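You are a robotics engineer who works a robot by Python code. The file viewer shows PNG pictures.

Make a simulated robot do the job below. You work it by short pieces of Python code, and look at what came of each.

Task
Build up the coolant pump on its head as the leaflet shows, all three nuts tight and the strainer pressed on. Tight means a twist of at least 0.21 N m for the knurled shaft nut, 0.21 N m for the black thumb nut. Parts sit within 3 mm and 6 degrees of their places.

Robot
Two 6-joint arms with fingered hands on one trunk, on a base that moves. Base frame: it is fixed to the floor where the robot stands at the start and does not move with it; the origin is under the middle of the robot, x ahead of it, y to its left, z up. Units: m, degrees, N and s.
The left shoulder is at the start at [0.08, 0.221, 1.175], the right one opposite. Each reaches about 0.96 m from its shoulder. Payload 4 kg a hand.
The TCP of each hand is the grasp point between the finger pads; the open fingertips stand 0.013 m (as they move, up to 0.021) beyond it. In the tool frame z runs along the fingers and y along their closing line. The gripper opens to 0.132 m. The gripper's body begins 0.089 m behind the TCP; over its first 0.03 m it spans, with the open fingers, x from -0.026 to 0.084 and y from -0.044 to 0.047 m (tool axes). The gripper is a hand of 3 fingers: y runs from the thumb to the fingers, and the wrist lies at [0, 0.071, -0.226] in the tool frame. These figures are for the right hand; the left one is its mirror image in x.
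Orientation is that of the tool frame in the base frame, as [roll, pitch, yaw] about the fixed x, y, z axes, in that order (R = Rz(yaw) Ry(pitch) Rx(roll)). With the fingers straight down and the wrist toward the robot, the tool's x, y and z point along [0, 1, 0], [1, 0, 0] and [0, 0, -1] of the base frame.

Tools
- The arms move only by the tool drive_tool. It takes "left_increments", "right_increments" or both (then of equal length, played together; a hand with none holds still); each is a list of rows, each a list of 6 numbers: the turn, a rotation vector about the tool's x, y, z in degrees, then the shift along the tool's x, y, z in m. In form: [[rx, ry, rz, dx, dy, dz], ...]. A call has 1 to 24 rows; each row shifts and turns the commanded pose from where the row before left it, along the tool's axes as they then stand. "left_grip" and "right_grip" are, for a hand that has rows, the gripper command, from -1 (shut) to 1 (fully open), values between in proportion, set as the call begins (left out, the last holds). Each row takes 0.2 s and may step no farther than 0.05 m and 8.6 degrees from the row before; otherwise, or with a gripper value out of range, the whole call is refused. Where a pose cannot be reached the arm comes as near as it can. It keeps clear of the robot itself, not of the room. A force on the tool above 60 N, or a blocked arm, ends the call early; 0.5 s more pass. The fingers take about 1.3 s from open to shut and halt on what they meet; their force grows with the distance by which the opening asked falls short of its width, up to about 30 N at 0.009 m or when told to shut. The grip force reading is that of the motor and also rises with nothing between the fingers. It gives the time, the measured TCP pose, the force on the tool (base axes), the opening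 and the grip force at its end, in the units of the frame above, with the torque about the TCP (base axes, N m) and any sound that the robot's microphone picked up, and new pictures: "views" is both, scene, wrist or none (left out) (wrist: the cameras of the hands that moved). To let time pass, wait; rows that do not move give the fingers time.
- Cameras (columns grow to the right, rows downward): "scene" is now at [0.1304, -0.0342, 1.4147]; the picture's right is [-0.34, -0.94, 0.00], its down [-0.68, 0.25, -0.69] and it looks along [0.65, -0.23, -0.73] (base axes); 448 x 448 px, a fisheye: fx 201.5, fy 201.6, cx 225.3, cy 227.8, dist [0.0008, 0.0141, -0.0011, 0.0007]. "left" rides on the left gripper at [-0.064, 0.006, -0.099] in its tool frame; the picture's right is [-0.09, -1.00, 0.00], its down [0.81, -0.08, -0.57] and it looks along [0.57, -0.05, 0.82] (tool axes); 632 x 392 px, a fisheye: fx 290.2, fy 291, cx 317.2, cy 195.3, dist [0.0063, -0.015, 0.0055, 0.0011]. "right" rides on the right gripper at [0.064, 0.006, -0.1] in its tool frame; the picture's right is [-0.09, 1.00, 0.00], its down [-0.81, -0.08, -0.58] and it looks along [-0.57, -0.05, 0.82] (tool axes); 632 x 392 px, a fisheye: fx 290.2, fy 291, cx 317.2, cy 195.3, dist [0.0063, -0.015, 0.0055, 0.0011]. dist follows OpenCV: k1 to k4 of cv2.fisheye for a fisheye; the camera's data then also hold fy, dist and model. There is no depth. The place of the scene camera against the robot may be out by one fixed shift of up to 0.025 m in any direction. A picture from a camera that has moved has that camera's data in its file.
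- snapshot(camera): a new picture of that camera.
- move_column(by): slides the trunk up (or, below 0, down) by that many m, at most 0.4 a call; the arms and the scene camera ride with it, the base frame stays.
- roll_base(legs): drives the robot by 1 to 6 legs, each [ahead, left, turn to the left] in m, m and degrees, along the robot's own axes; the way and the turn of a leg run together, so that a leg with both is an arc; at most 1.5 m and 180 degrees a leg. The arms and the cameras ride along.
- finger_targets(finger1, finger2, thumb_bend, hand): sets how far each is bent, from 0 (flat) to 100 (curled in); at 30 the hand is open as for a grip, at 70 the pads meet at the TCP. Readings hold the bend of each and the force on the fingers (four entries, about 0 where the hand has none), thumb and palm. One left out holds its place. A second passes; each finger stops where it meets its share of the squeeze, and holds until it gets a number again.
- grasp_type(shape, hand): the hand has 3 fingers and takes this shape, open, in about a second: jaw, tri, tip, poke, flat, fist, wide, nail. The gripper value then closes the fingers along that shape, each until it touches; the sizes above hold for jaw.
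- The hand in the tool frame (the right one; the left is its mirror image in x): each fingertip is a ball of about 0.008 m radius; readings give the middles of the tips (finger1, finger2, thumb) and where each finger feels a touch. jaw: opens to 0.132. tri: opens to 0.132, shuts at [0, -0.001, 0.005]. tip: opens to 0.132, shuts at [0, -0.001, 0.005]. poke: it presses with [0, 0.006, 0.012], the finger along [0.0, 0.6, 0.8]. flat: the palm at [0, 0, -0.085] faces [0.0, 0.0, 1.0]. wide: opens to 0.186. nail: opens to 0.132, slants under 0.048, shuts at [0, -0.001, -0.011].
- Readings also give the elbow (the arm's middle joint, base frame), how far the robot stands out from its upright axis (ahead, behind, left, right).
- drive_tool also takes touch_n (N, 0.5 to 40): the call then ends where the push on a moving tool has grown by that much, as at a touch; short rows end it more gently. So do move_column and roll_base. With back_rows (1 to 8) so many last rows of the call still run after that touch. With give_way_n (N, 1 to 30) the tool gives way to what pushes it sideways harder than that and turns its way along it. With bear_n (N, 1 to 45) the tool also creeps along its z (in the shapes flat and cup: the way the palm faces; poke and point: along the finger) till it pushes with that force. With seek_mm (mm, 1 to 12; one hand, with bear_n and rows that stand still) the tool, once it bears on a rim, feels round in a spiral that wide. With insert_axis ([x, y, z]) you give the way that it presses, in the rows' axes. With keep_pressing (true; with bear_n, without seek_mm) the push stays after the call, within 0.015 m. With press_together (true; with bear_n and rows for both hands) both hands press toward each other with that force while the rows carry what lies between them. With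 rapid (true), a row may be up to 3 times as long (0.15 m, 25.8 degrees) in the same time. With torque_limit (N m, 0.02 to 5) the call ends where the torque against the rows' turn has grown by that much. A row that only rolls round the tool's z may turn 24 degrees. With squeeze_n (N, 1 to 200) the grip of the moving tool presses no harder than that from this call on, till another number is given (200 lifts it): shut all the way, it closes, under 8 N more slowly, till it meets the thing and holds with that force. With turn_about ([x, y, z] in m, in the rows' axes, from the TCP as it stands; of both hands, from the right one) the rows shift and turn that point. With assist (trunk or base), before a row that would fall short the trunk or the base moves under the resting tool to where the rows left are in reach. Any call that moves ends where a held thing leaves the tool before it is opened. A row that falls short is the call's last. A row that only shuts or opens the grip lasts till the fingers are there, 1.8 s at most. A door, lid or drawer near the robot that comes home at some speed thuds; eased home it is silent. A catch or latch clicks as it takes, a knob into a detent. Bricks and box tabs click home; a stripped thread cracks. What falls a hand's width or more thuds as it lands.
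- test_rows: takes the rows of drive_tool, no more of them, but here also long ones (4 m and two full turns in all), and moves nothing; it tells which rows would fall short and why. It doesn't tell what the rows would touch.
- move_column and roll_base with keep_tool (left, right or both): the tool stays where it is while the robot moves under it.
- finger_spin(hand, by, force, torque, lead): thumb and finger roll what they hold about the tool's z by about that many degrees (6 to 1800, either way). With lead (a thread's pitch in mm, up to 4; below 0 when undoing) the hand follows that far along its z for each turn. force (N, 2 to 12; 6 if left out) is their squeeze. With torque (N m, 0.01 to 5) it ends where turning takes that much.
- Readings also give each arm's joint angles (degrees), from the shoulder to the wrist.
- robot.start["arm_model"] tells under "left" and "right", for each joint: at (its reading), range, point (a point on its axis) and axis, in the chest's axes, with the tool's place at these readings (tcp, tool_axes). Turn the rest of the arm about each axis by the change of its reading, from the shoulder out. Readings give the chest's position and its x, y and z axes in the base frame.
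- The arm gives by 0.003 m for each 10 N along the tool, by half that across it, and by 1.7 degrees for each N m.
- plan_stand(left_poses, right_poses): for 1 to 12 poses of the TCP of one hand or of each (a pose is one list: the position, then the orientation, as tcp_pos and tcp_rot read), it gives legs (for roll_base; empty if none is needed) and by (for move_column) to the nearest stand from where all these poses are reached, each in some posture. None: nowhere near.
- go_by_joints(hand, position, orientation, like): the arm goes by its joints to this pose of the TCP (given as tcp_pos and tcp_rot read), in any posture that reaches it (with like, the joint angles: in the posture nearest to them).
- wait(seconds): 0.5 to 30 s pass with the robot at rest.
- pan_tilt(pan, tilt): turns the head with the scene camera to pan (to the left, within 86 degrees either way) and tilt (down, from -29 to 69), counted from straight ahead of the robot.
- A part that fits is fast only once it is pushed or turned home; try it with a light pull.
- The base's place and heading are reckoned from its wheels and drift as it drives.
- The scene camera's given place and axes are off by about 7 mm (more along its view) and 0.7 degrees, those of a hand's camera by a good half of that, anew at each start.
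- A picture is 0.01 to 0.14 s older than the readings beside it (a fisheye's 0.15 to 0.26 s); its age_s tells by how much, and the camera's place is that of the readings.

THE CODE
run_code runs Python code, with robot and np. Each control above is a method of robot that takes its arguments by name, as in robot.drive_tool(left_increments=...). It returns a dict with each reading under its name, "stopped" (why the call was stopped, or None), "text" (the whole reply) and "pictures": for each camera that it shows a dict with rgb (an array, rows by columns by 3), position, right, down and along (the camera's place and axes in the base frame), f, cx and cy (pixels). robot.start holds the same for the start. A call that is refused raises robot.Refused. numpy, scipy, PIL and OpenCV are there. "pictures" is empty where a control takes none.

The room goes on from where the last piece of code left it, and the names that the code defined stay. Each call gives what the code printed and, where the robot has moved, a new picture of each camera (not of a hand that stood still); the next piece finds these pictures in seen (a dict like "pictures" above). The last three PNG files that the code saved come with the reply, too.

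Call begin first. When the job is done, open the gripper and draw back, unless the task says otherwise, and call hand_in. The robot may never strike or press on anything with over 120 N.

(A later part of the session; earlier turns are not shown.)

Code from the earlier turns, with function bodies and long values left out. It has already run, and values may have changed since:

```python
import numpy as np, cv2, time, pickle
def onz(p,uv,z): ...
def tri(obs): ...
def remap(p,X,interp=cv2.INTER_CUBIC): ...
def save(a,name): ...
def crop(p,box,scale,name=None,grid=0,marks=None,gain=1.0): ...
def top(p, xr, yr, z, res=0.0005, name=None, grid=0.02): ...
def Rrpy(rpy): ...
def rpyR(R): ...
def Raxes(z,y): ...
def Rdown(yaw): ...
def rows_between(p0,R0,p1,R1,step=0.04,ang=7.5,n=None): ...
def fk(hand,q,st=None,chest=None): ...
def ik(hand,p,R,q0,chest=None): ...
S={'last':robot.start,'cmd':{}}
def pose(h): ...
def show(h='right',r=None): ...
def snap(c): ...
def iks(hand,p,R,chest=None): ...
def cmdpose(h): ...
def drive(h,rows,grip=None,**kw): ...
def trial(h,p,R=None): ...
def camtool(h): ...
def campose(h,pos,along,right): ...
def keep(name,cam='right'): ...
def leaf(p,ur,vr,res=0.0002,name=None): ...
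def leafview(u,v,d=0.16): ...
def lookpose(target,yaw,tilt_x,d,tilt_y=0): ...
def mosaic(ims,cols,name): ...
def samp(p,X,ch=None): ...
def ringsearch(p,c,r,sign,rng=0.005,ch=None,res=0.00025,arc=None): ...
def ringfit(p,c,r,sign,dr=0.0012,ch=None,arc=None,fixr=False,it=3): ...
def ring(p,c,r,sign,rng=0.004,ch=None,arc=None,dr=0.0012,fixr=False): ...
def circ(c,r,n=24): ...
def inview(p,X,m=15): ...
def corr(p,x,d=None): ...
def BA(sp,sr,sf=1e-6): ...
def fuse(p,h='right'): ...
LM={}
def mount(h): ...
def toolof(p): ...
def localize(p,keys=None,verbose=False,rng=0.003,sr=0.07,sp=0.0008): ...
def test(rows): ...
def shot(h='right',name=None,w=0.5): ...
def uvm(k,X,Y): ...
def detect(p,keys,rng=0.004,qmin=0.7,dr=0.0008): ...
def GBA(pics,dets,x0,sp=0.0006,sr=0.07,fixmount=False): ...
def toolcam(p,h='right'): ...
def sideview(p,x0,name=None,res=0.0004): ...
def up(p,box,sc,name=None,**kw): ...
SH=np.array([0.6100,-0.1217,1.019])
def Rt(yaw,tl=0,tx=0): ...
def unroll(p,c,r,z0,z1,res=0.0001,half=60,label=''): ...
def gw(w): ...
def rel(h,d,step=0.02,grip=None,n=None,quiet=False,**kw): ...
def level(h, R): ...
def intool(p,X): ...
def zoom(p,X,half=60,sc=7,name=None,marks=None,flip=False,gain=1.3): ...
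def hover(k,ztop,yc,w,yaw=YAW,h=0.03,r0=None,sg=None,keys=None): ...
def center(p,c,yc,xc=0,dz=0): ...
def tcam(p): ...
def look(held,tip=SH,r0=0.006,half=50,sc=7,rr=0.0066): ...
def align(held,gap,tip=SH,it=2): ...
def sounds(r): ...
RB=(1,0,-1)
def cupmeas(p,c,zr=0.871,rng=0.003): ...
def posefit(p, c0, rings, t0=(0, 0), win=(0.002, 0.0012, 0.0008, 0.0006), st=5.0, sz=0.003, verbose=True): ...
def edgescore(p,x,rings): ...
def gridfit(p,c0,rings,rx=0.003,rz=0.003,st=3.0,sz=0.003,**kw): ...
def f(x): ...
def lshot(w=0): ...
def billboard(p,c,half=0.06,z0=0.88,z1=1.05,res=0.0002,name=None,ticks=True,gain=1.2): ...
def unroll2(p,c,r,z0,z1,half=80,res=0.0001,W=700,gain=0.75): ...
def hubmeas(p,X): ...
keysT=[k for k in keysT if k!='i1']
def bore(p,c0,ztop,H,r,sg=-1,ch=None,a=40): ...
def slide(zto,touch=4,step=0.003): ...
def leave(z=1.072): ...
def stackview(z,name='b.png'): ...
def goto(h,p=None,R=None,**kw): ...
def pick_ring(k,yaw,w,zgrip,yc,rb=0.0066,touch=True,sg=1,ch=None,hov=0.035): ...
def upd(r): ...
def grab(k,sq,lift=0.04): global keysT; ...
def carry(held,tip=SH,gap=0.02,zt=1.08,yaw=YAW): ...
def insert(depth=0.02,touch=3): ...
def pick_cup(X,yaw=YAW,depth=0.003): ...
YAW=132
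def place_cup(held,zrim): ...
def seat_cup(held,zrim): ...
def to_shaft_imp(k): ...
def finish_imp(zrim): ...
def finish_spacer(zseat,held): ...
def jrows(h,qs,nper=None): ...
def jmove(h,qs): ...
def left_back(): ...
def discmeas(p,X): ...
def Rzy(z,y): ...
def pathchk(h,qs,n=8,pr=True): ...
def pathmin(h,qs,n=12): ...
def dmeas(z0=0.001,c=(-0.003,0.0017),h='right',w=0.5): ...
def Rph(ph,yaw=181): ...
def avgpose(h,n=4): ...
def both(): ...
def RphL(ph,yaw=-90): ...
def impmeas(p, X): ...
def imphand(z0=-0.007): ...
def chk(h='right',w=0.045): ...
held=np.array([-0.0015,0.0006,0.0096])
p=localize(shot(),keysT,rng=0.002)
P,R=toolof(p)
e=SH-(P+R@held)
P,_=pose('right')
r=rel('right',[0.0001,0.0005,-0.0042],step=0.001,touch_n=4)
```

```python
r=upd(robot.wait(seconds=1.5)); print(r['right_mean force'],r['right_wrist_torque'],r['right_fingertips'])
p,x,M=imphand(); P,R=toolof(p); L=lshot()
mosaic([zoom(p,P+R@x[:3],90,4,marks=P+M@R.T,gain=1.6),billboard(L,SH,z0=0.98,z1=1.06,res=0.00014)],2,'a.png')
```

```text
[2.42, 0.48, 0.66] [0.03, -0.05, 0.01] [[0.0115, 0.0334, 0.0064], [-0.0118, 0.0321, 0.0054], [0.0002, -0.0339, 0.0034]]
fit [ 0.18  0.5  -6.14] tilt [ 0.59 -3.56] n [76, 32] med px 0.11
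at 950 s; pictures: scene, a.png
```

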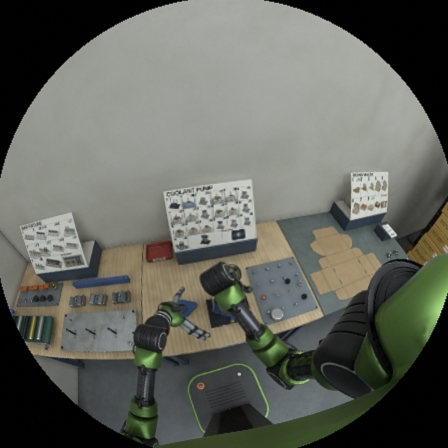

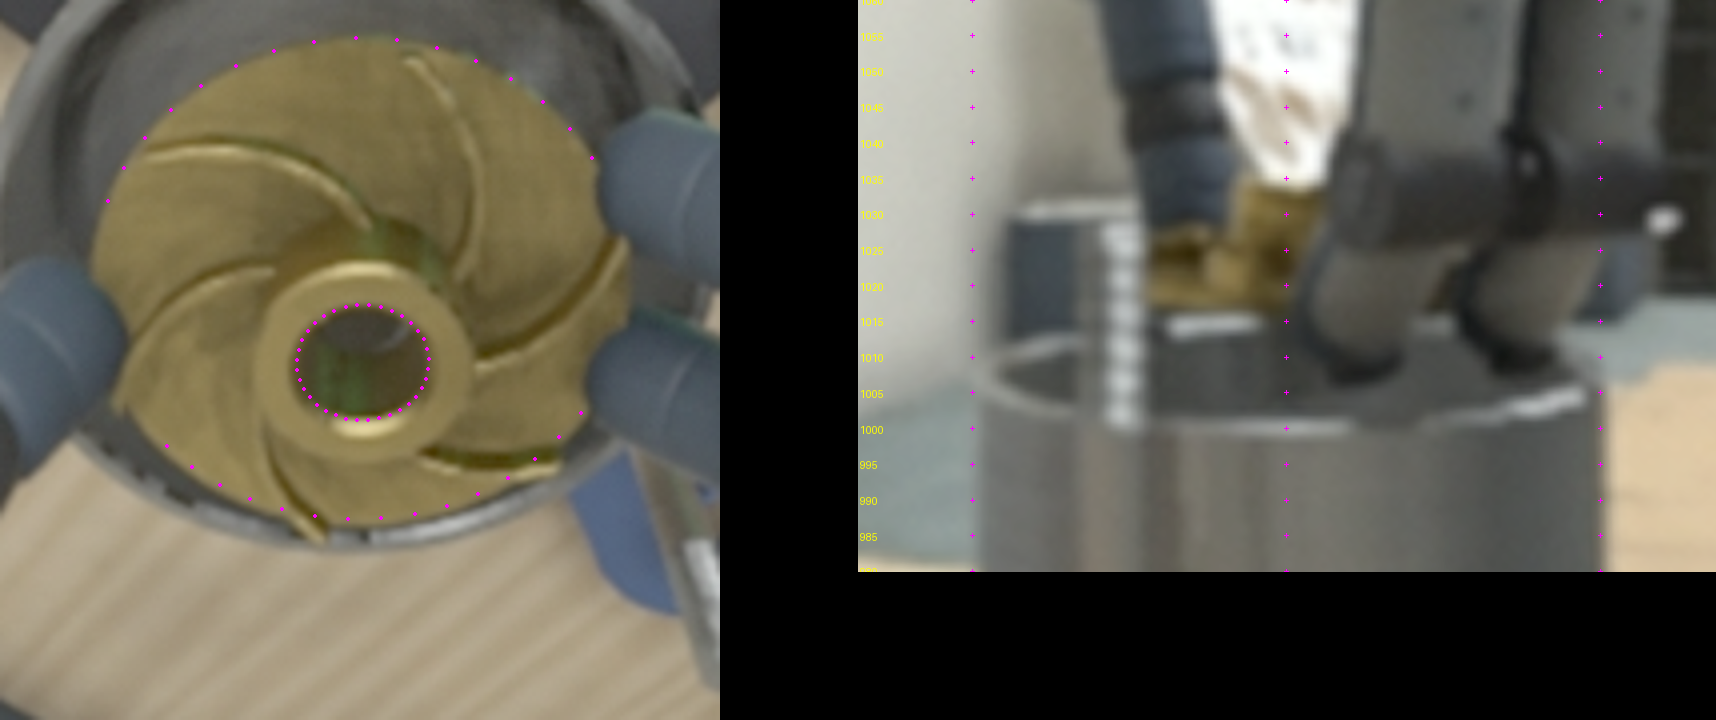

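```python
def mf(h='right',t=1.0):
    r=upd(robot.wait(seconds=t)); return np.array(r[h+'_mean force'])
def nullside(k=0.00022,it=3,h='right',tol=0.7):
    for _ in range(it):
        F=mf(h); print('F',F,pose(h)[0])
        if np.hypot(*F[:2])<tol: break
        rel(h,[F[0]*k,F[1]*k,0],quiet=True)
nullside()
r=rel('right',[0,0,-0.004],step=0.001,touch_n=4); print(mf())
look(held); show()
```

```text
F [2.55 0.1  0.56] [ 0.61  -0.123  1.026]
F [1.68 1.01 1.17] [ 0.61  -0.123  1.026]
F [1.68 1.27 1.41] [ 0.61  -0.123  1.026]
r t 955.0 pos [0.6097, -0.1216, 1.0221] rot [179.9, -0.1, -138.0] F [2.2, 0.5, -1.1] T [0.0, 0.0, -0.01] w 0.0503 gf 12.0 ff [6.3, 5.6, 0.0] q [-21.4, -3.8, 0.0, 124.6, -37.9, -101.8, -124.6] stop None
[ 0.41  0.34 -1.  ]
loc 2 shift [-0.54 -0.2   0.11] [-0.01  0.01 -0.02] med 0.04158144036668432
bore-tip [ 0.34  1.11 -7.16] rpy [ 179.8    -0.09 -137.99]
r t 956.5 pos [0.6097, -0.1217, 1.0221] rot [179.9, -0.1, -138.0] F [0.4, 1.2, -0.7] T [0.02, 0.0, -0.01] w 0.0503 gf 11.2 ff [6.3, 5.7, 0.0] q [-21.4, -3.8, 0.0, 124.6, -37.9, -101.8, -124.6] stop None
at 956 s; pictures: scene, right, a.png
```

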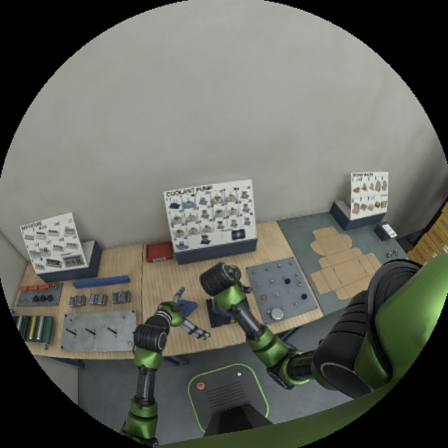

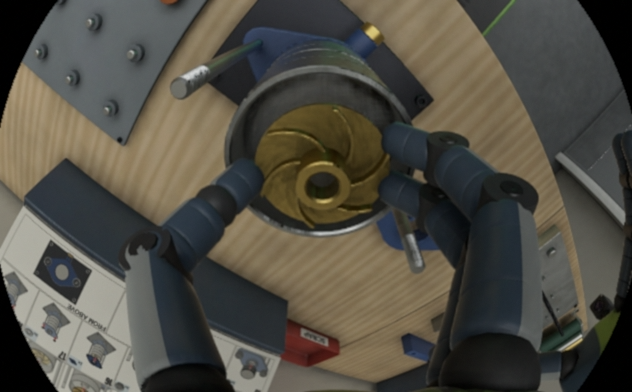

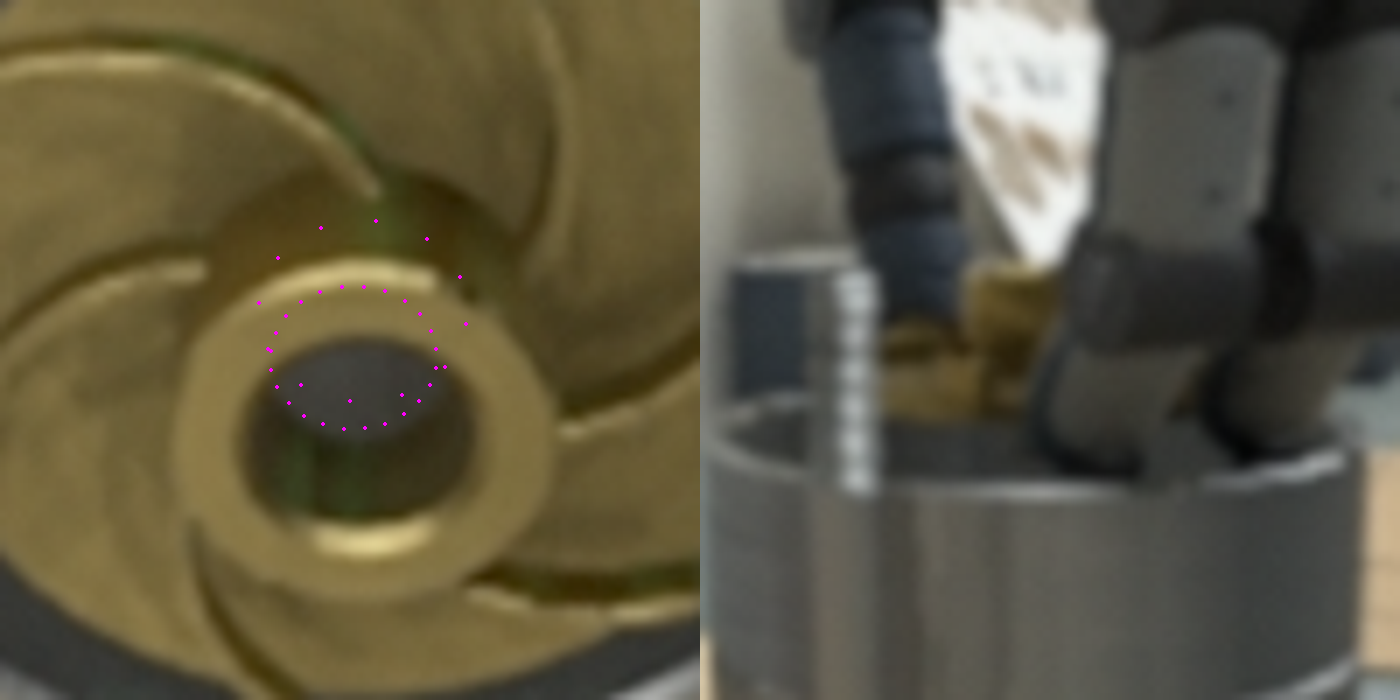

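```python
r=drive('right',[[0]*6]*3,gw(0.0575)); show(); print(r.get('right_touch'))
p=shot(); zoom(p,[SH[0],SH[1],1.003],110,4,'a.png',gain=1.6); print(mf())
```

```text
r t 958.0 pos [0.6096, -0.1219, 1.0226] rot [179.9, -0.1, -138.0] F [-0.9, 0.3, 1.1] T [-0.01, 0.02, 0.0] w 0.0555 gf 0.1 ff [1.3, 0.0, 0.0] q [-21.4, -3.8, 0.0, 124.7, -37.9, -101.8, -124.7] stop None
[[0.0164, 0.0389, 0.0116], None, [0.0054, -0.0407, 0.0135]]
[ 0.39 -0.16  1.43]
at 960 s; pictures: scene, right, a.png
```

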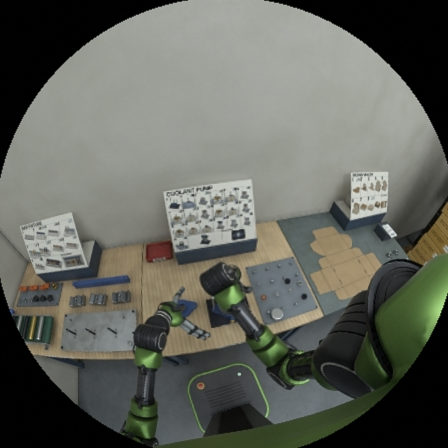

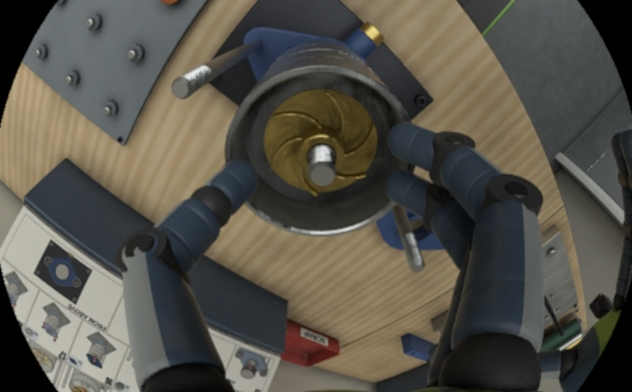

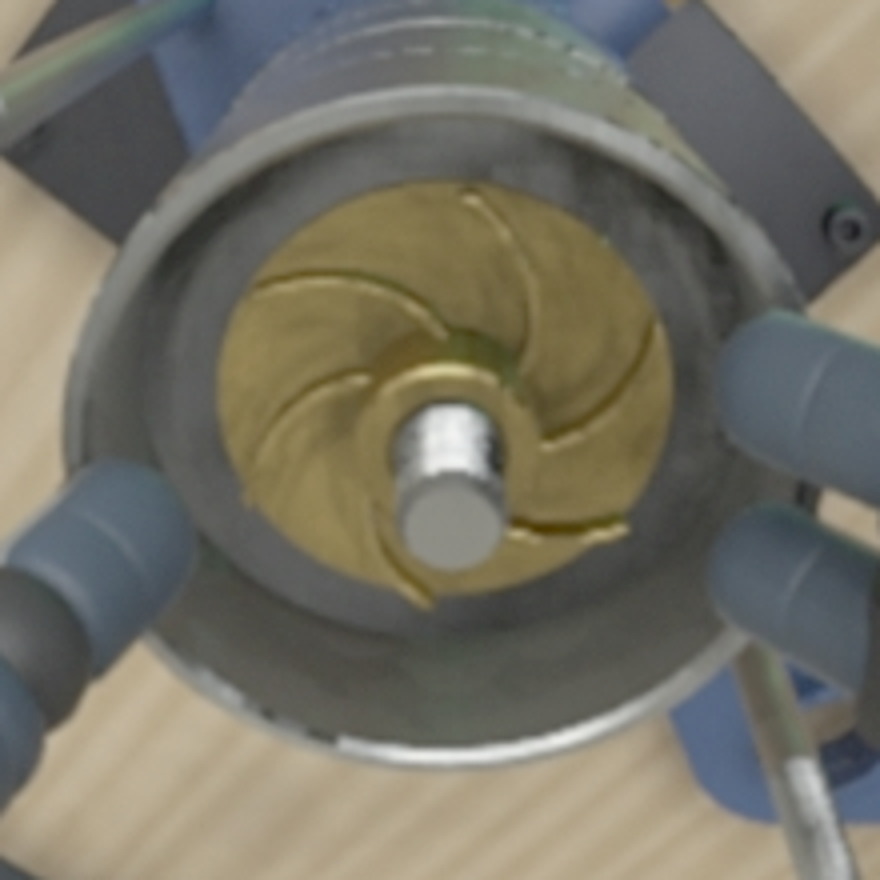

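```python
r=drive('right',[[0]*6]*2,gw(0.050)); print(r.get('right_touch'))
rel('right',[0,0,0.012],step=0.003,quiet=True)
p=localize(shot(),keysT,rng=0.002,verbose=True)
yaw=np.degrees(np.arctan2(*toolof(p)[1][1::-1,0]))
x,M=gridfit(p,[SH[0],SH[1],0.9895],[(0.0293,0,-1,(1,0,-1),None)],rx=0.002,rz=0.003,st=2,sz=0.004)
c,rr,q=ring(p,SH,0.0051,0,0.002); print('tip',c,rr,q)
x2,M2=gridfit(p,[SH[0],SH[1],1.003],[(0.0107,0,-1,None,yaw+np.arange(-80,81,4))],rx=0.001,rz=0.003,st=0.3,sz=0.004)
zoom(p,[SH[0],SH[1],1.003],100,4,'a.png',gain=1.5,marks=np.r_[M,circ([SH[0],SH[1],1.003],0.0108),circ(SH,0.005)])
leave(); stackview(1.008)
```

```text
None
loc 2 shift [-0.72 -0.78  0.05] [-0.02  0.02 -0.02] med 0.02516088903939817
fit [ 610.88 -121.84  988.23] tilt [ 0.08 -0.08] n [84] med px 0.13
tip [ 0.611 -0.121  1.019] 0.005064649056399443 0.8611111111111112
fit [ 610.   -122.57 1002.8 ] tilt [-0.02 -0.05] n [41] med px 0.13
at 964 s; pictures: scene, right, a.png, b.png
```

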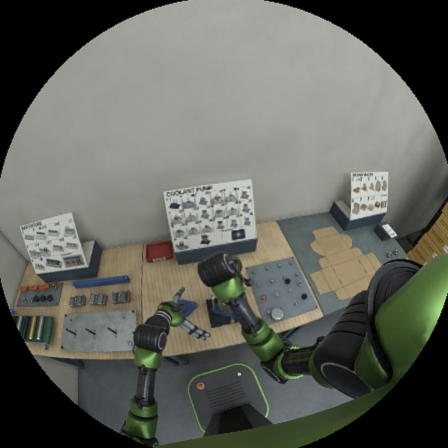

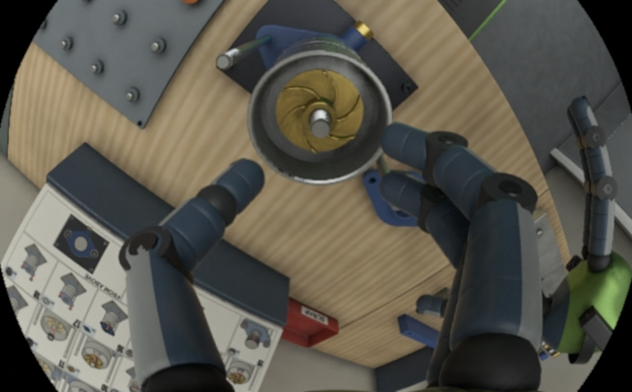

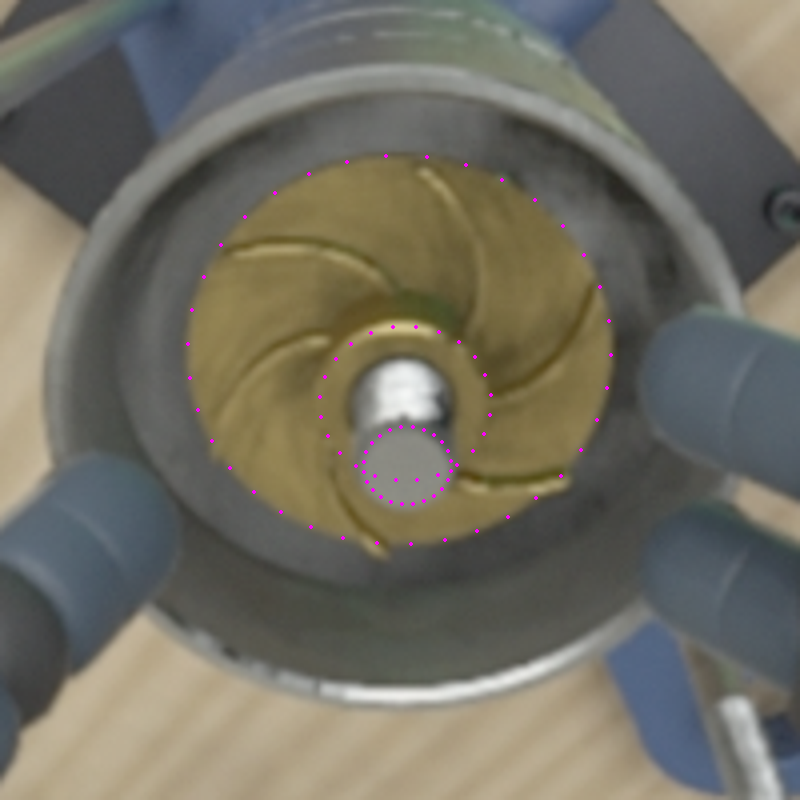

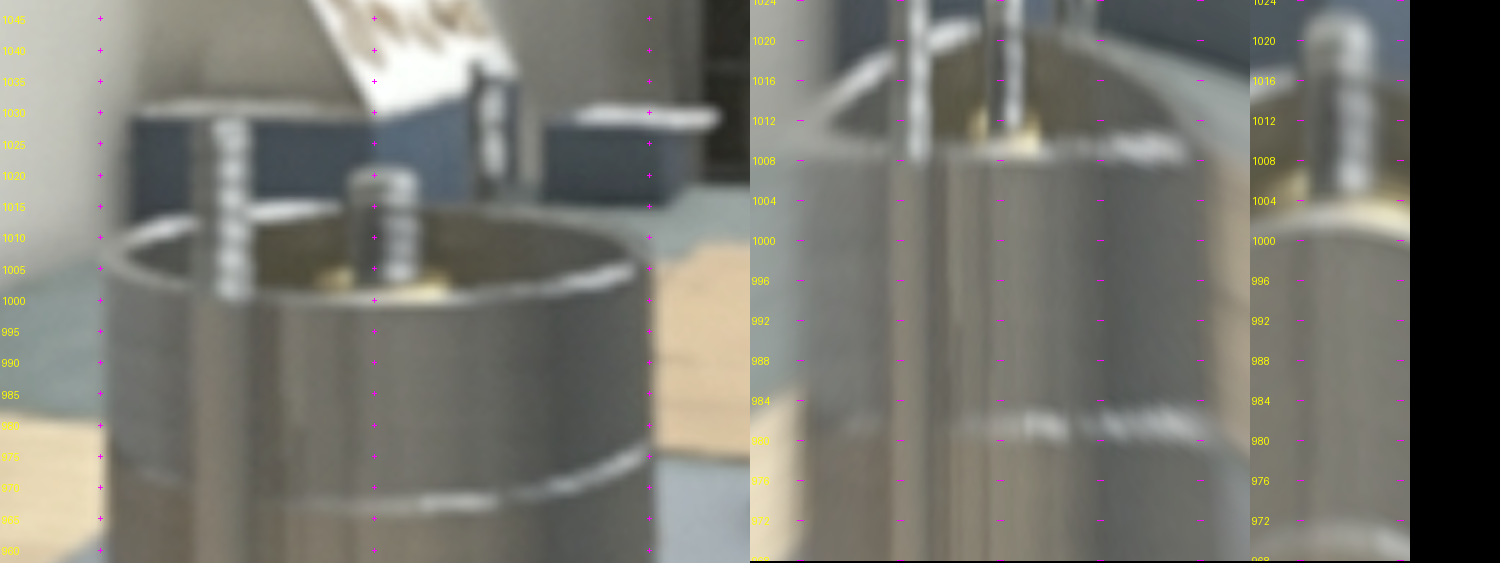

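```python
print(keysT,{k:LM[k] for k in ['cu','nut','w1','w2','tn1','tn2','str']})
p,c=pick_ring('cu',YAW,0.035,0.8628,0.0015,rb=0.0139,touch=True,sg=-1,ch=RB)
```

```text
['w1', 'w2', 'cu', 'nut', 'str', 'tn1', 'tn2', 'p1', 'p2', 'p3', 'p4', 'p5', 'p6', 'pb', 'pi1', 'pi2'] {'cu': (array([ 0.607, -0.293,  0.857]), np.float64(0.013878862775545543), -1, (1, 0, -1)), 'nut': (array([ 0.607, -0.496,  0.864]), np.float64(0.006587665424468786), 1, None), 'w1': (array([ 0.6  , -0.362,  0.858]), np.float64(0.010567593406802862), -1, None), 'w2': (array([ 0.593, -0.432,  0.859]), np.float64(0.010530422498724015), -1, None), 'tn1': (array([ 0.534, -0.48 ,  0.864]), np.float64(0.004683121173330549), 1, None), 'tn2': (array([ 0.642, -0.443,  0.863]), np.float64(0.004655082211273857), 1, None), 'str': (array([ 0.506, -0.312,  0.877]), np.float64(0.02657505500844368), -1, None)}
ring [ 0.607 -0.293  0.857] 0.01393 1.0 tool [ 0.97  3.16 34.45]
ring [ 0.607 -0.293  0.857] 0.01398 1.0 tool [-0.26  0.54 22.2 ]
tool [ 0.4   1.4  14.96]
r t 976.4 pos [0.607, -0.2936, 0.8625] rot [179.8, -0.1, -138.1] F [-0.3, -0.1, 0.2] T [0.03, -0.02, -0.02] w 0.0351 gf 0.0 ff [0.1, 0.0, 0.0] q [10.0, -11.8, 0.0, 105.1, -26.6, -62.8, -135.8] stop stopped in row 10 (right hand): the force on the tool changed by as much as was asked; the commanded pose now lies on the row's line, as far along as the tool got
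at [ 0.608 -0.295  0.863] tool [-0.85  2.29  5.37] None
at 977 s; pictures: scene, right, a.png
```

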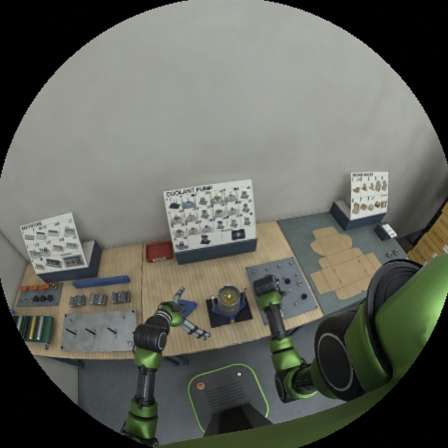

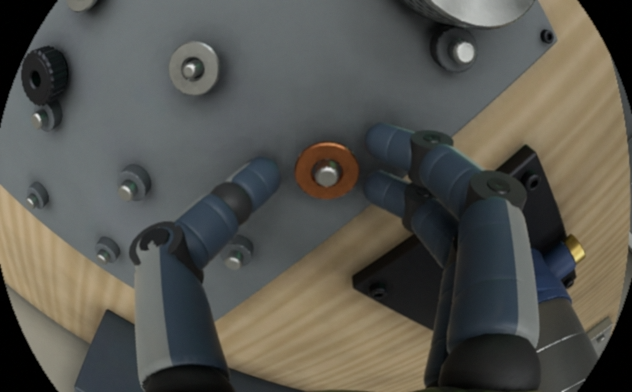

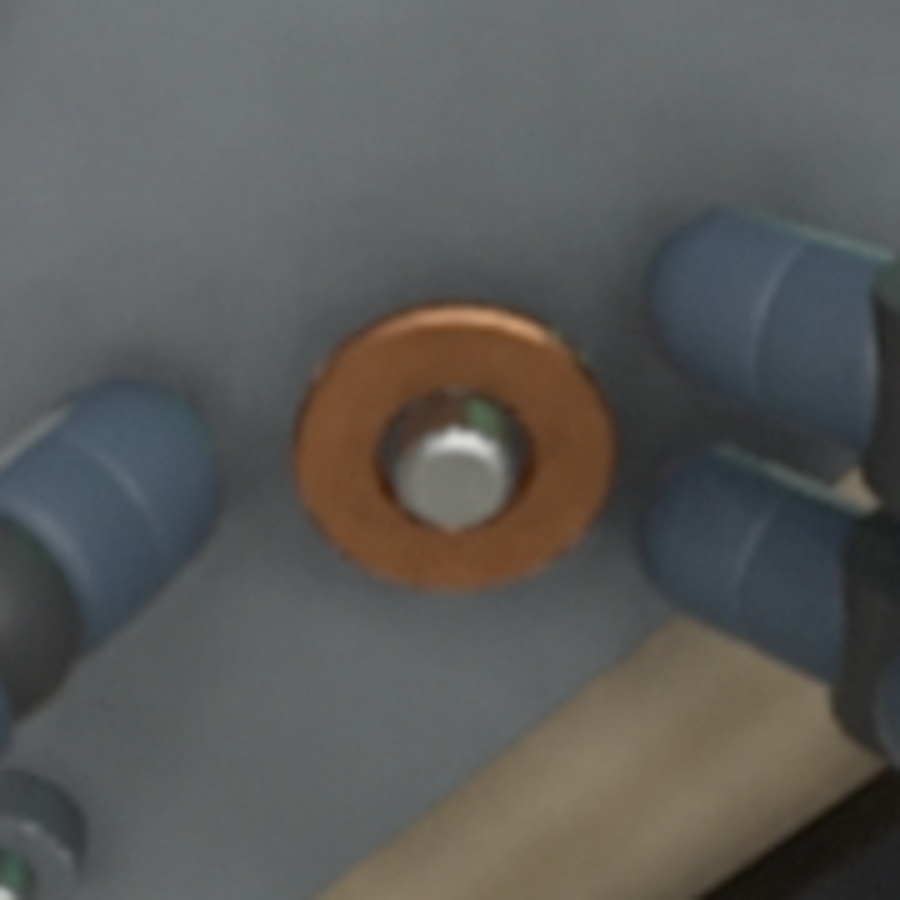

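```python
P,R=toolof(p); rel('right',R@[-0.0005,0.0007,0],quiet=True)
r=drive('right',[[0]*6]*5,bear_n=3); show(); print(r.get('right_touch'))
r=drive('right',[[0]*6],-1,squeeze_n=5,bear_n=3); show(); print(r.get('right_touch'),r['right_fingertips'])
p0=shot()
rel('right',[0,0,0.003],step=0.001); r=upd(robot.wait(seconds=1)); print(r.get('right_touch'),r['right_fingertips'],r['right_gripper_width'])
p1=shot(); r=upd(robot.wait(seconds=6)); print(r.get('right_touch'),r['right_fingertips'],r['right_gripper_width']); p2=shot()
def tz(p,X=(0,0.001,0.006),half=50,sc=5,gain=1.5,marks=None): return zoom(tcam(p),np.array(X,float),half,sc,gain=gain,marks=marks)
mosaic([tz(p0),tz(p1),tz(p2)],3,'a.png')
for q in (p0,p1,p2):
    x,M=posefit(tcam(q),[0,0.0015,0.005],[(0.0139,0,-1,RB,None)],st=3,sz=0.001)
```

```text
r t 979.1 pos [0.6082, -0.2947, 0.8626] rot [179.9, 0.0, -138.0] F [-1.1, 0.7, 4.6] T [0.03, 0.01, -0.04] w 0.0356 gf 0.1 ff [1.7, 1.5, 0.1] q [9.9, -11.6, 0.0, 104.8, -26.7, -62.7, -135.6] stop None
[[0.0108, 0.0249, 0.0157], [-0.0121, 0.0249, 0.0152], [-0.0003, -0.0291, 0.0145]]
r t 980.0 pos [0.6084, -0.2937, 0.8633] rot [180.0, 0.0, -138.0] F [1.0, -0.4, 3.9] T [0.01, -0.01, -0.01] w 0.0199 gf 2.8 ff [1.8, 2.3, 0.0] q [9.8, -11.7, 0.0, 104.9, -26.8, -62.7, -135.5] stop None
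[[0.0094, 0.0145, 0.0115], [-0.0102, 0.0145, 0.0113], [0.0004, -0.0163, 0.0097]] [[0.012, 0.0182, 0.0056], [-0.0121, 0.018, 0.0062], [0.0001, -0.0198, 0.0033]]
r t 981.5 pos [0.6087, -0.2945, 0.8649] rot [179.9, 0.0, -138.1] F [0.9, -0.3, 0.1] T [-0.01, 0.02, 0.02] w 0.0199 gf 4.8 ff [2.0, 2.3, 0.0] q [9.9, -11.6, 0.0, 105.3, -26.6, -63.1, -135.8] stop None
[[0.007, 0.0129, 0.0047], [-0.0083, 0.012, 0.0058], [0.0001, -0.0115, 0.0038]] [[0.0129, 0.0183, 0.0047], [-0.0114, 0.0177, 0.0052], [0.0001, -0.0192, 0.0031]] 0.0199
[[0.007, 0.0105, 0.0055], [-0.0079, 0.0123, 0.0046], [0.0003, -0.0125, 0.003]] [[0.0129, 0.0183, 0.0047], [-0.0114, 0.0177, 0.0052], [0.0001, -0.0192, 0.0031]] 0.0199
fit [-0.2   1.76  5.02] tilt [ 0.82 -2.66] n [68] med px 0.15
fit [0.19 1.9  4.36] tilt [ 1.62 -1.4 ] n [67] med px 0.16
fit [-0.4   1.57  5.6 ] tilt [ 0.87 -4.86] n [66] med px 0.11
at 989 s; pictures: scene, right, a.png
```

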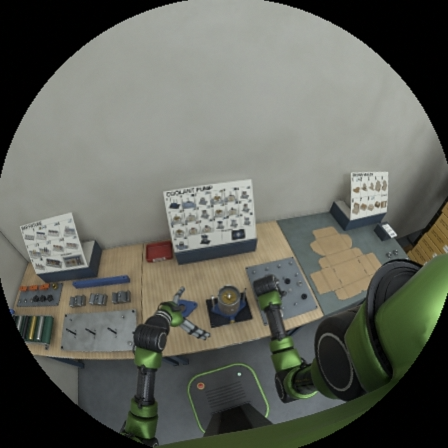

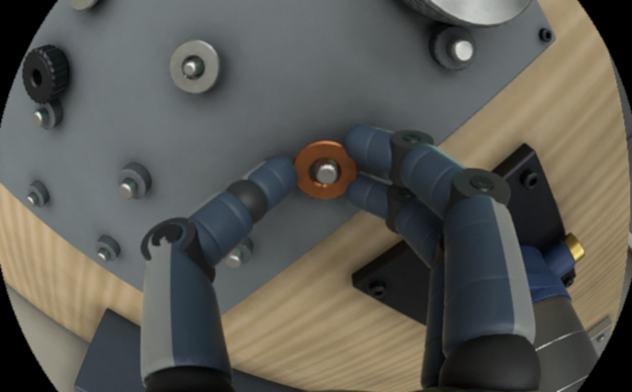

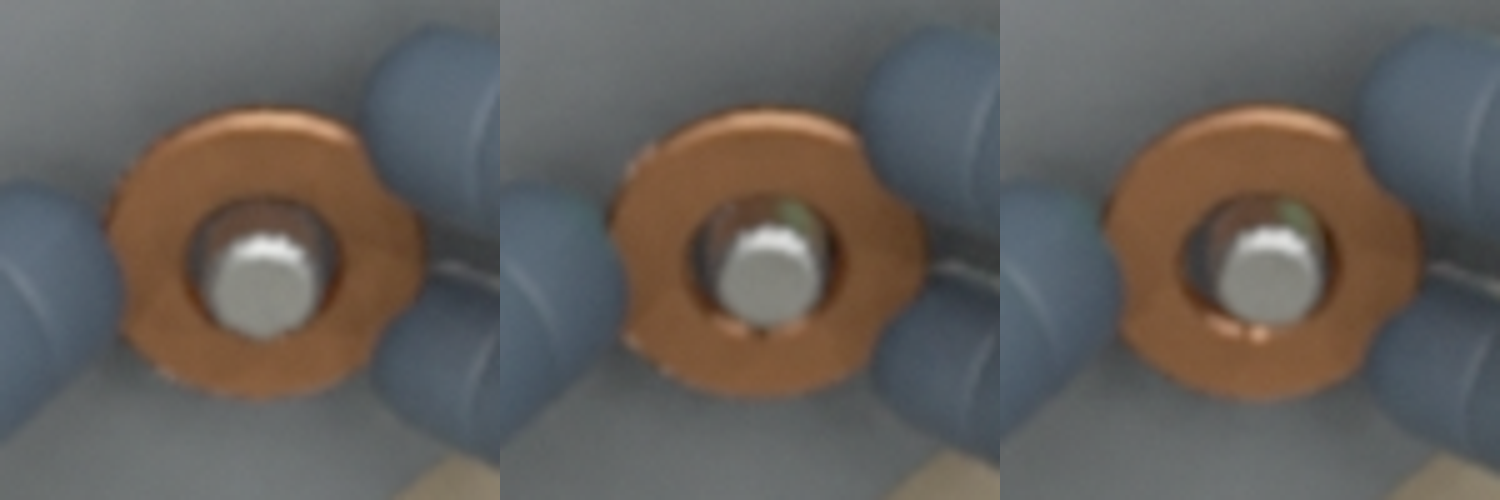

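```python
ps=[]
rel('right',[0,0,0.001],quiet=True)
for i in range(3):
    r=upd(robot.wait(seconds=4)); q=shot(w=0); ps.append(q); print(r.get('right_touch'),r['right_gripper_width'])
    x,M=posefit(tcam(q),[0,0.0015,0.005],[(0.0139,0,-1,RB,None)],st=0.3,sz=0.0001)
mosaic([tz(q) for q in ps],3,'a.png')
```

```text
[[0.0066, 0.0127, 0.0054], [-0.0081, 0.0121, 0.0052], [0.0001, -0.0122, 0.004]] 0.02
fit [-0.41  1.64  5.44] tilt [ 0.34 -4.36] n [67] med px 0.08
[[0.0075, 0.0125, 0.0051], [-0.0077, 0.012, 0.0052], [0.0008, -0.0121, 0.0035]] 0.02
fit [-0.4   1.66  5.44] tilt [ 0.59 -4.37] n [67] med px 0.08
[[0.0079, 0.0116, 0.0051], [-0.008, 0.0118, 0.0046], [-0.0001, -0.0129, 0.0034]] 0.0213
fit [-0.43  1.59  4.98] tilt [ 0.64 -2.77] n [67] med px 0.14
at 1002 s; pictures: scene, a.png
```

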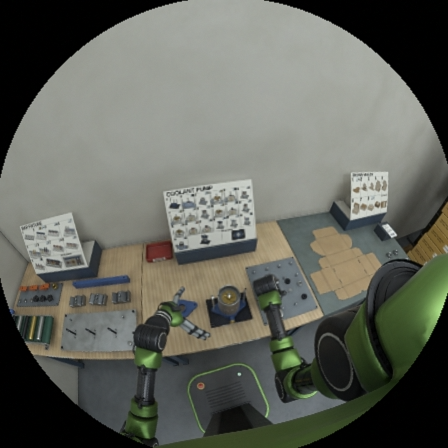

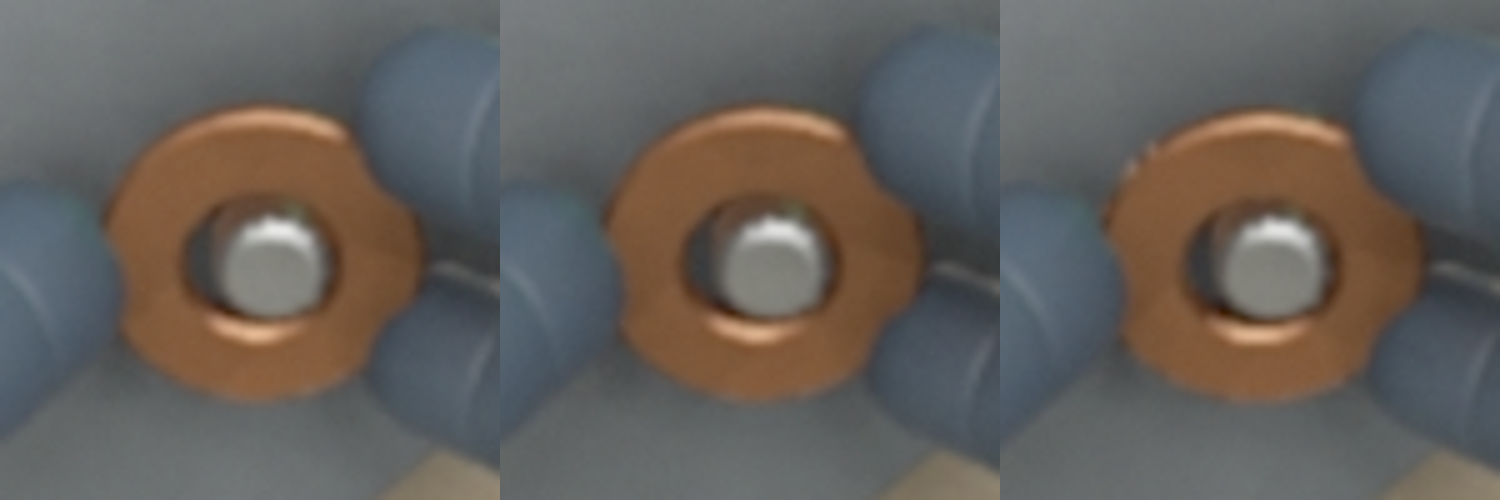

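```python
keysT=[k for k in keysT if k!='cu']
rel('right',[0,0,0.01],step=0.002,quiet=True); rel('right',[0,0,0.03],step=0.006,quiet=True); chk(w=0.017)
held=np.array([-0.0002,0.0016,0.007]); carry(held,gap=0.035,zt=1.072); chk(w=0.017)
p=localize(shot(),keysT,rng=0.002,verbose=True)
c,rr,q=ring(p,SH,0.0051,0,0.002); print('tip',c*1000,rr,q,'tool',intool(p,c)*1000)
q_=tcam(p); x,M=posefit(q_,[0,0.0015,0.005],[(0.0139,0,-1,RB,None),(0.0068,0,1,RB,None)],st=2,sz=0.0005)
P,R=toolof(p); zoom(p,P+R@[0,0,0.018],60,7,'a.png',marks=np.r_[P+M@R.T,circ(c,rr)])
```

```text
r t 1011.5 pos [0.6106, -0.1227, 1.0595] rot [180.0, -0.2, -142.0] F [0.2, 0.5, -0.6] T [0.03, 0.03, -0.02] w 0.0213 gf 4.9 ff [2.8, 2.3, 0.0] q [-21.7, 0.0, 0.0, 127.8, -41.0, -109.3, -126.4] stop None
loc 2 shift [ 0.15 -0.16  0.07] [ 0.   -0.01 -0.01] med 0.10752161361607193
tip [ 609.212 -123.224 1019.   ] 0.0048820241604537774 0.6666666666666666 tool [ 1.492  1.003 40.416]
fit [-2.01  1.4   7.34] tilt [-0.16 -1.66] n [70, 70] med px 0.45
at 1012 s; pictures: scene, right, a.png
```

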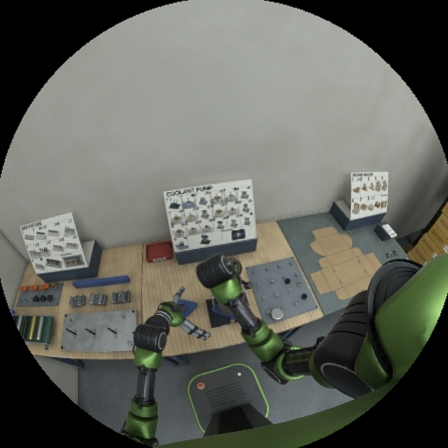

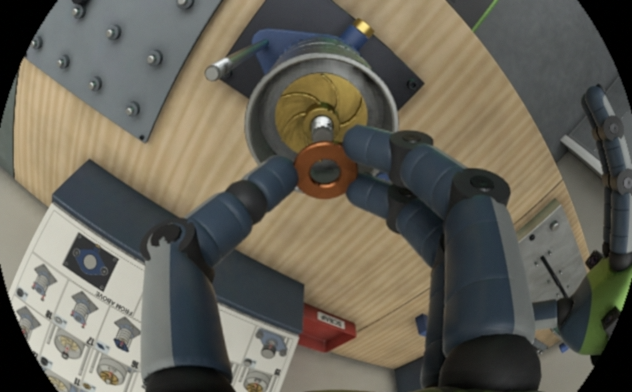

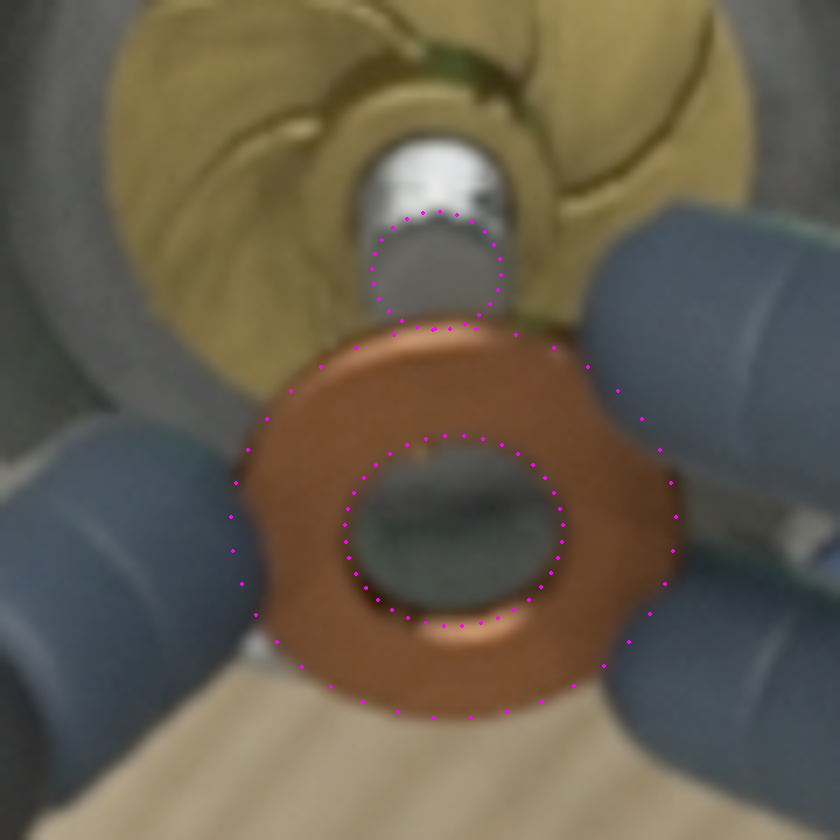

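```python
held=np.array([-0.0003,0.0016,0.0062])
align(held,0.003,it=2)
p,L,B=look(held); show()
```

```text
err [ -0.37  -0.24 -31.33]
err [-0.76  0.07 -0.97]
loc 2 shift [-0.21 -0.26  0.02] [-0.01  0.01 -0.  ] med 0.019543535480124774
bore-tip [0.22 0.24 2.59] rpy [-179.96   -0.22 -142.04]
r t 1015.9 pos [0.6104, -0.123, 1.0281] rot [180.0, -0.2, -142.0] F [-0.2, -0.9, -0.4] T [0.01, -0.02, -0.01] w 0.0207 gf 4.9 ff [2.4, 2.5, 0.0] q [-21.7, -2.6, 0.0, 124.5, -39.8, -104.9, -122.5] stop None
at 1016 s; pictures: scene, right, a.png
```

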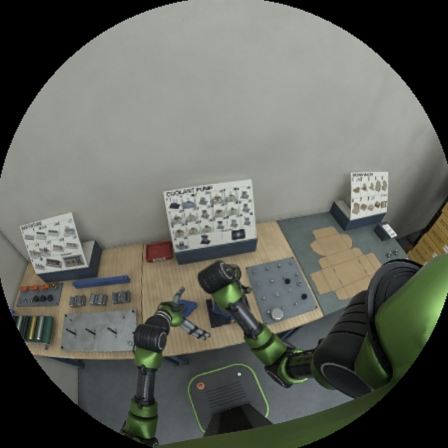

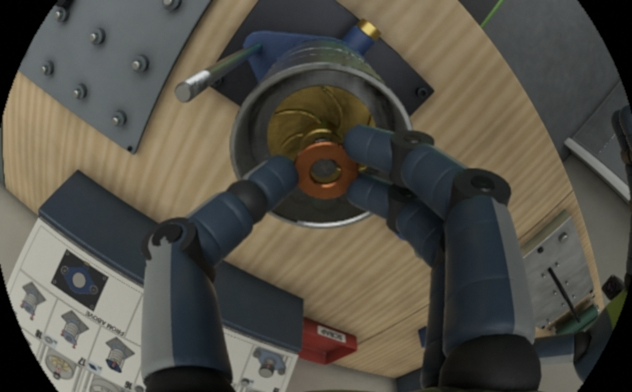

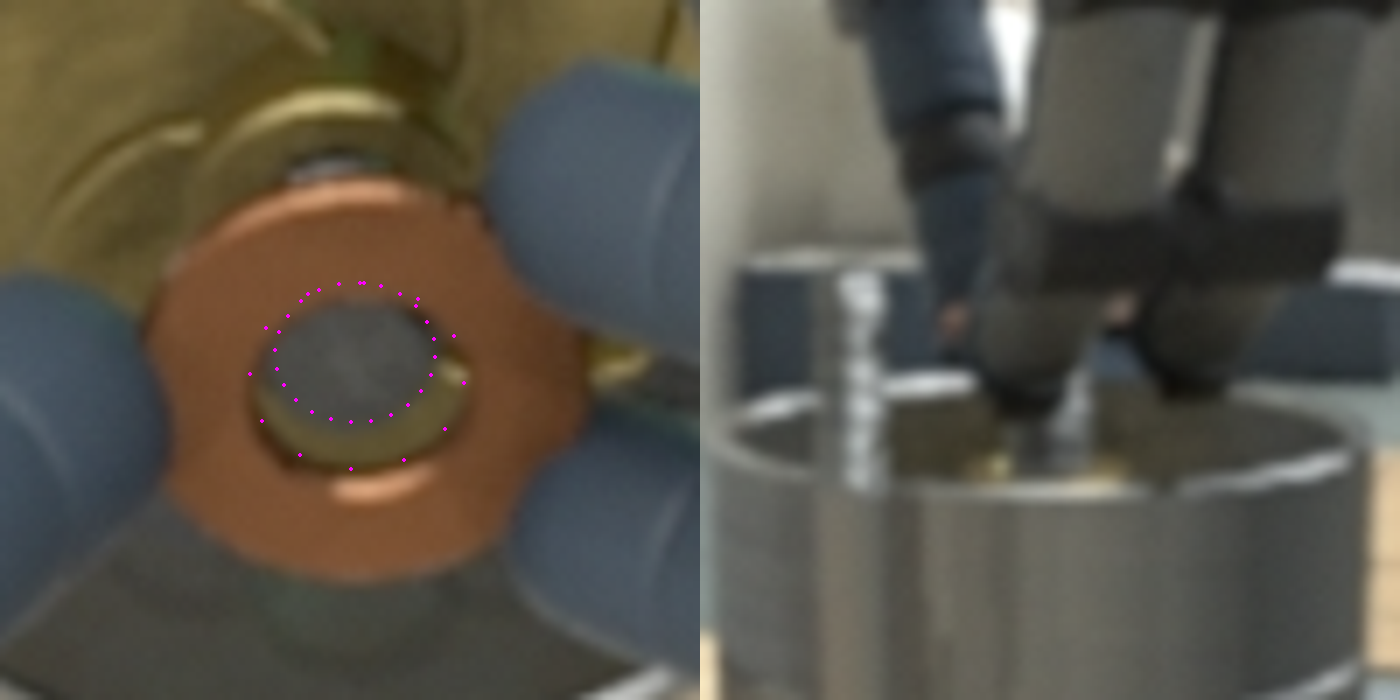

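```python
P,R=toolof(p); rel('right',R@[0,-0.0005,0],quiet=True)
r=rel('right',[0,0,-0.0055],step=0.0007,touch_n=2)
p,L,B=look(held); print(mf())
```

```text
r t 1018.1 pos [0.6098, -0.1226, 1.024] rot [180.0, -0.2, -142.0] F [0.7, 0.1, 0.4] T [0.03, 0.02, 0.04] w 0.0207 gf 5.0 ff [2.4, 2.5, 0.0] q [-21.6, -3.0, 0.0, 123.9, -39.7, -104.1, -121.9] stop None
loc 3 shift [ 0.18 -0.39 -0.39] [ 0.   -0.    0.02] med 0.08515230373625116
bore-tip [-0.44  0.05 -2.09] rpy [-179.99   -0.17 -141.99]
[ 0.11 -0.15 -0.11]
at 1020 s; pictures: scene, right, a.png
```

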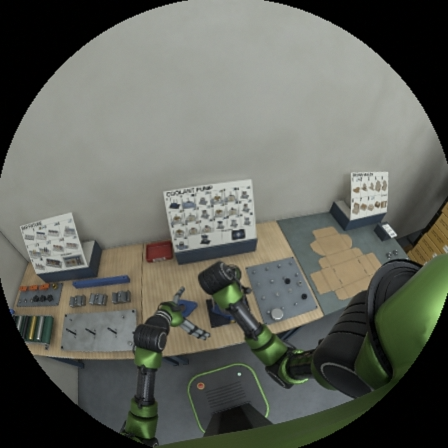

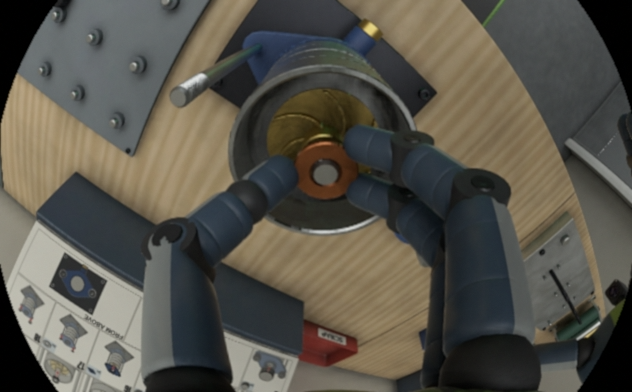

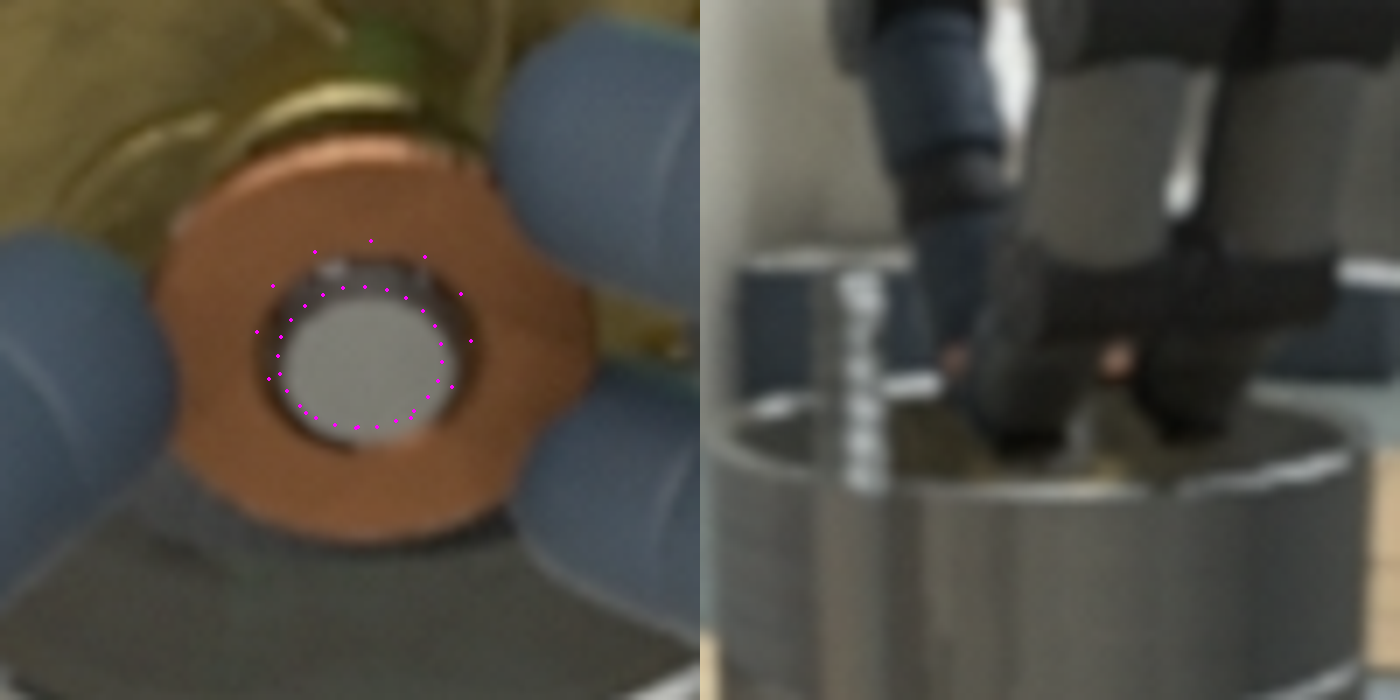

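```python
P,_=pose('right'); r=rel('right',[0,0,1.0098-P[2]],step=0.001,touch_n=2); print(r.get('right_touch'))
if pose('right')[0][2]<1.0145:
    drive('right',[[0]*6]*3,gw(0.032)); print(S['last'].get('right_touch'))
    rel('right',[0,0,0.02],step=0.004,quiet=True)
    p=localize(shot(),keysT,rng=0.002)
    x,M=gridfit(p,[SH[0],SH[1],1.005],[(0.0139,0,-1,(1,-1.2,0),None)],rx=0.002,rz=0.003,st=2,sz=0.004)
    zoom(p,[SH[0],SH[1],1.005],70,6,'a.png',gain=1.5,marks=M)
    leave(); stackview(1.008)
```

```text
r t 1023.5 pos [0.6094, -0.1225, 1.0097] rot [180.0, -0.2, -142.0] F [2.3, -1.0, 0.3] T [-0.03, 0.01, 0.01] w 0.0203 gf 4.3 ff [1.4, 2.8, 0.0] q [-21.8, -4.0, 0.0, 122.6, -39.4, -102.4, -120.3] stop stopped in row 15 (right hand): the force on the tool changed by as much as was asked; the commanded pose now lies on the row's line, as far along as the tool got
[[0.007, 0.0117, 0.0043], [-0.0082, 0.0119, 0.0059], [-0.0004, -0.0117, 0.004]]
[[0.0133, 0.0381, 0.0009], None, None]
fit [ 609.76 -121.19 1004.69] tilt [ 3.01 -5.29] n [79] med px 0.27
at 1029 s; pictures: scene, right, a.png, b.png
```

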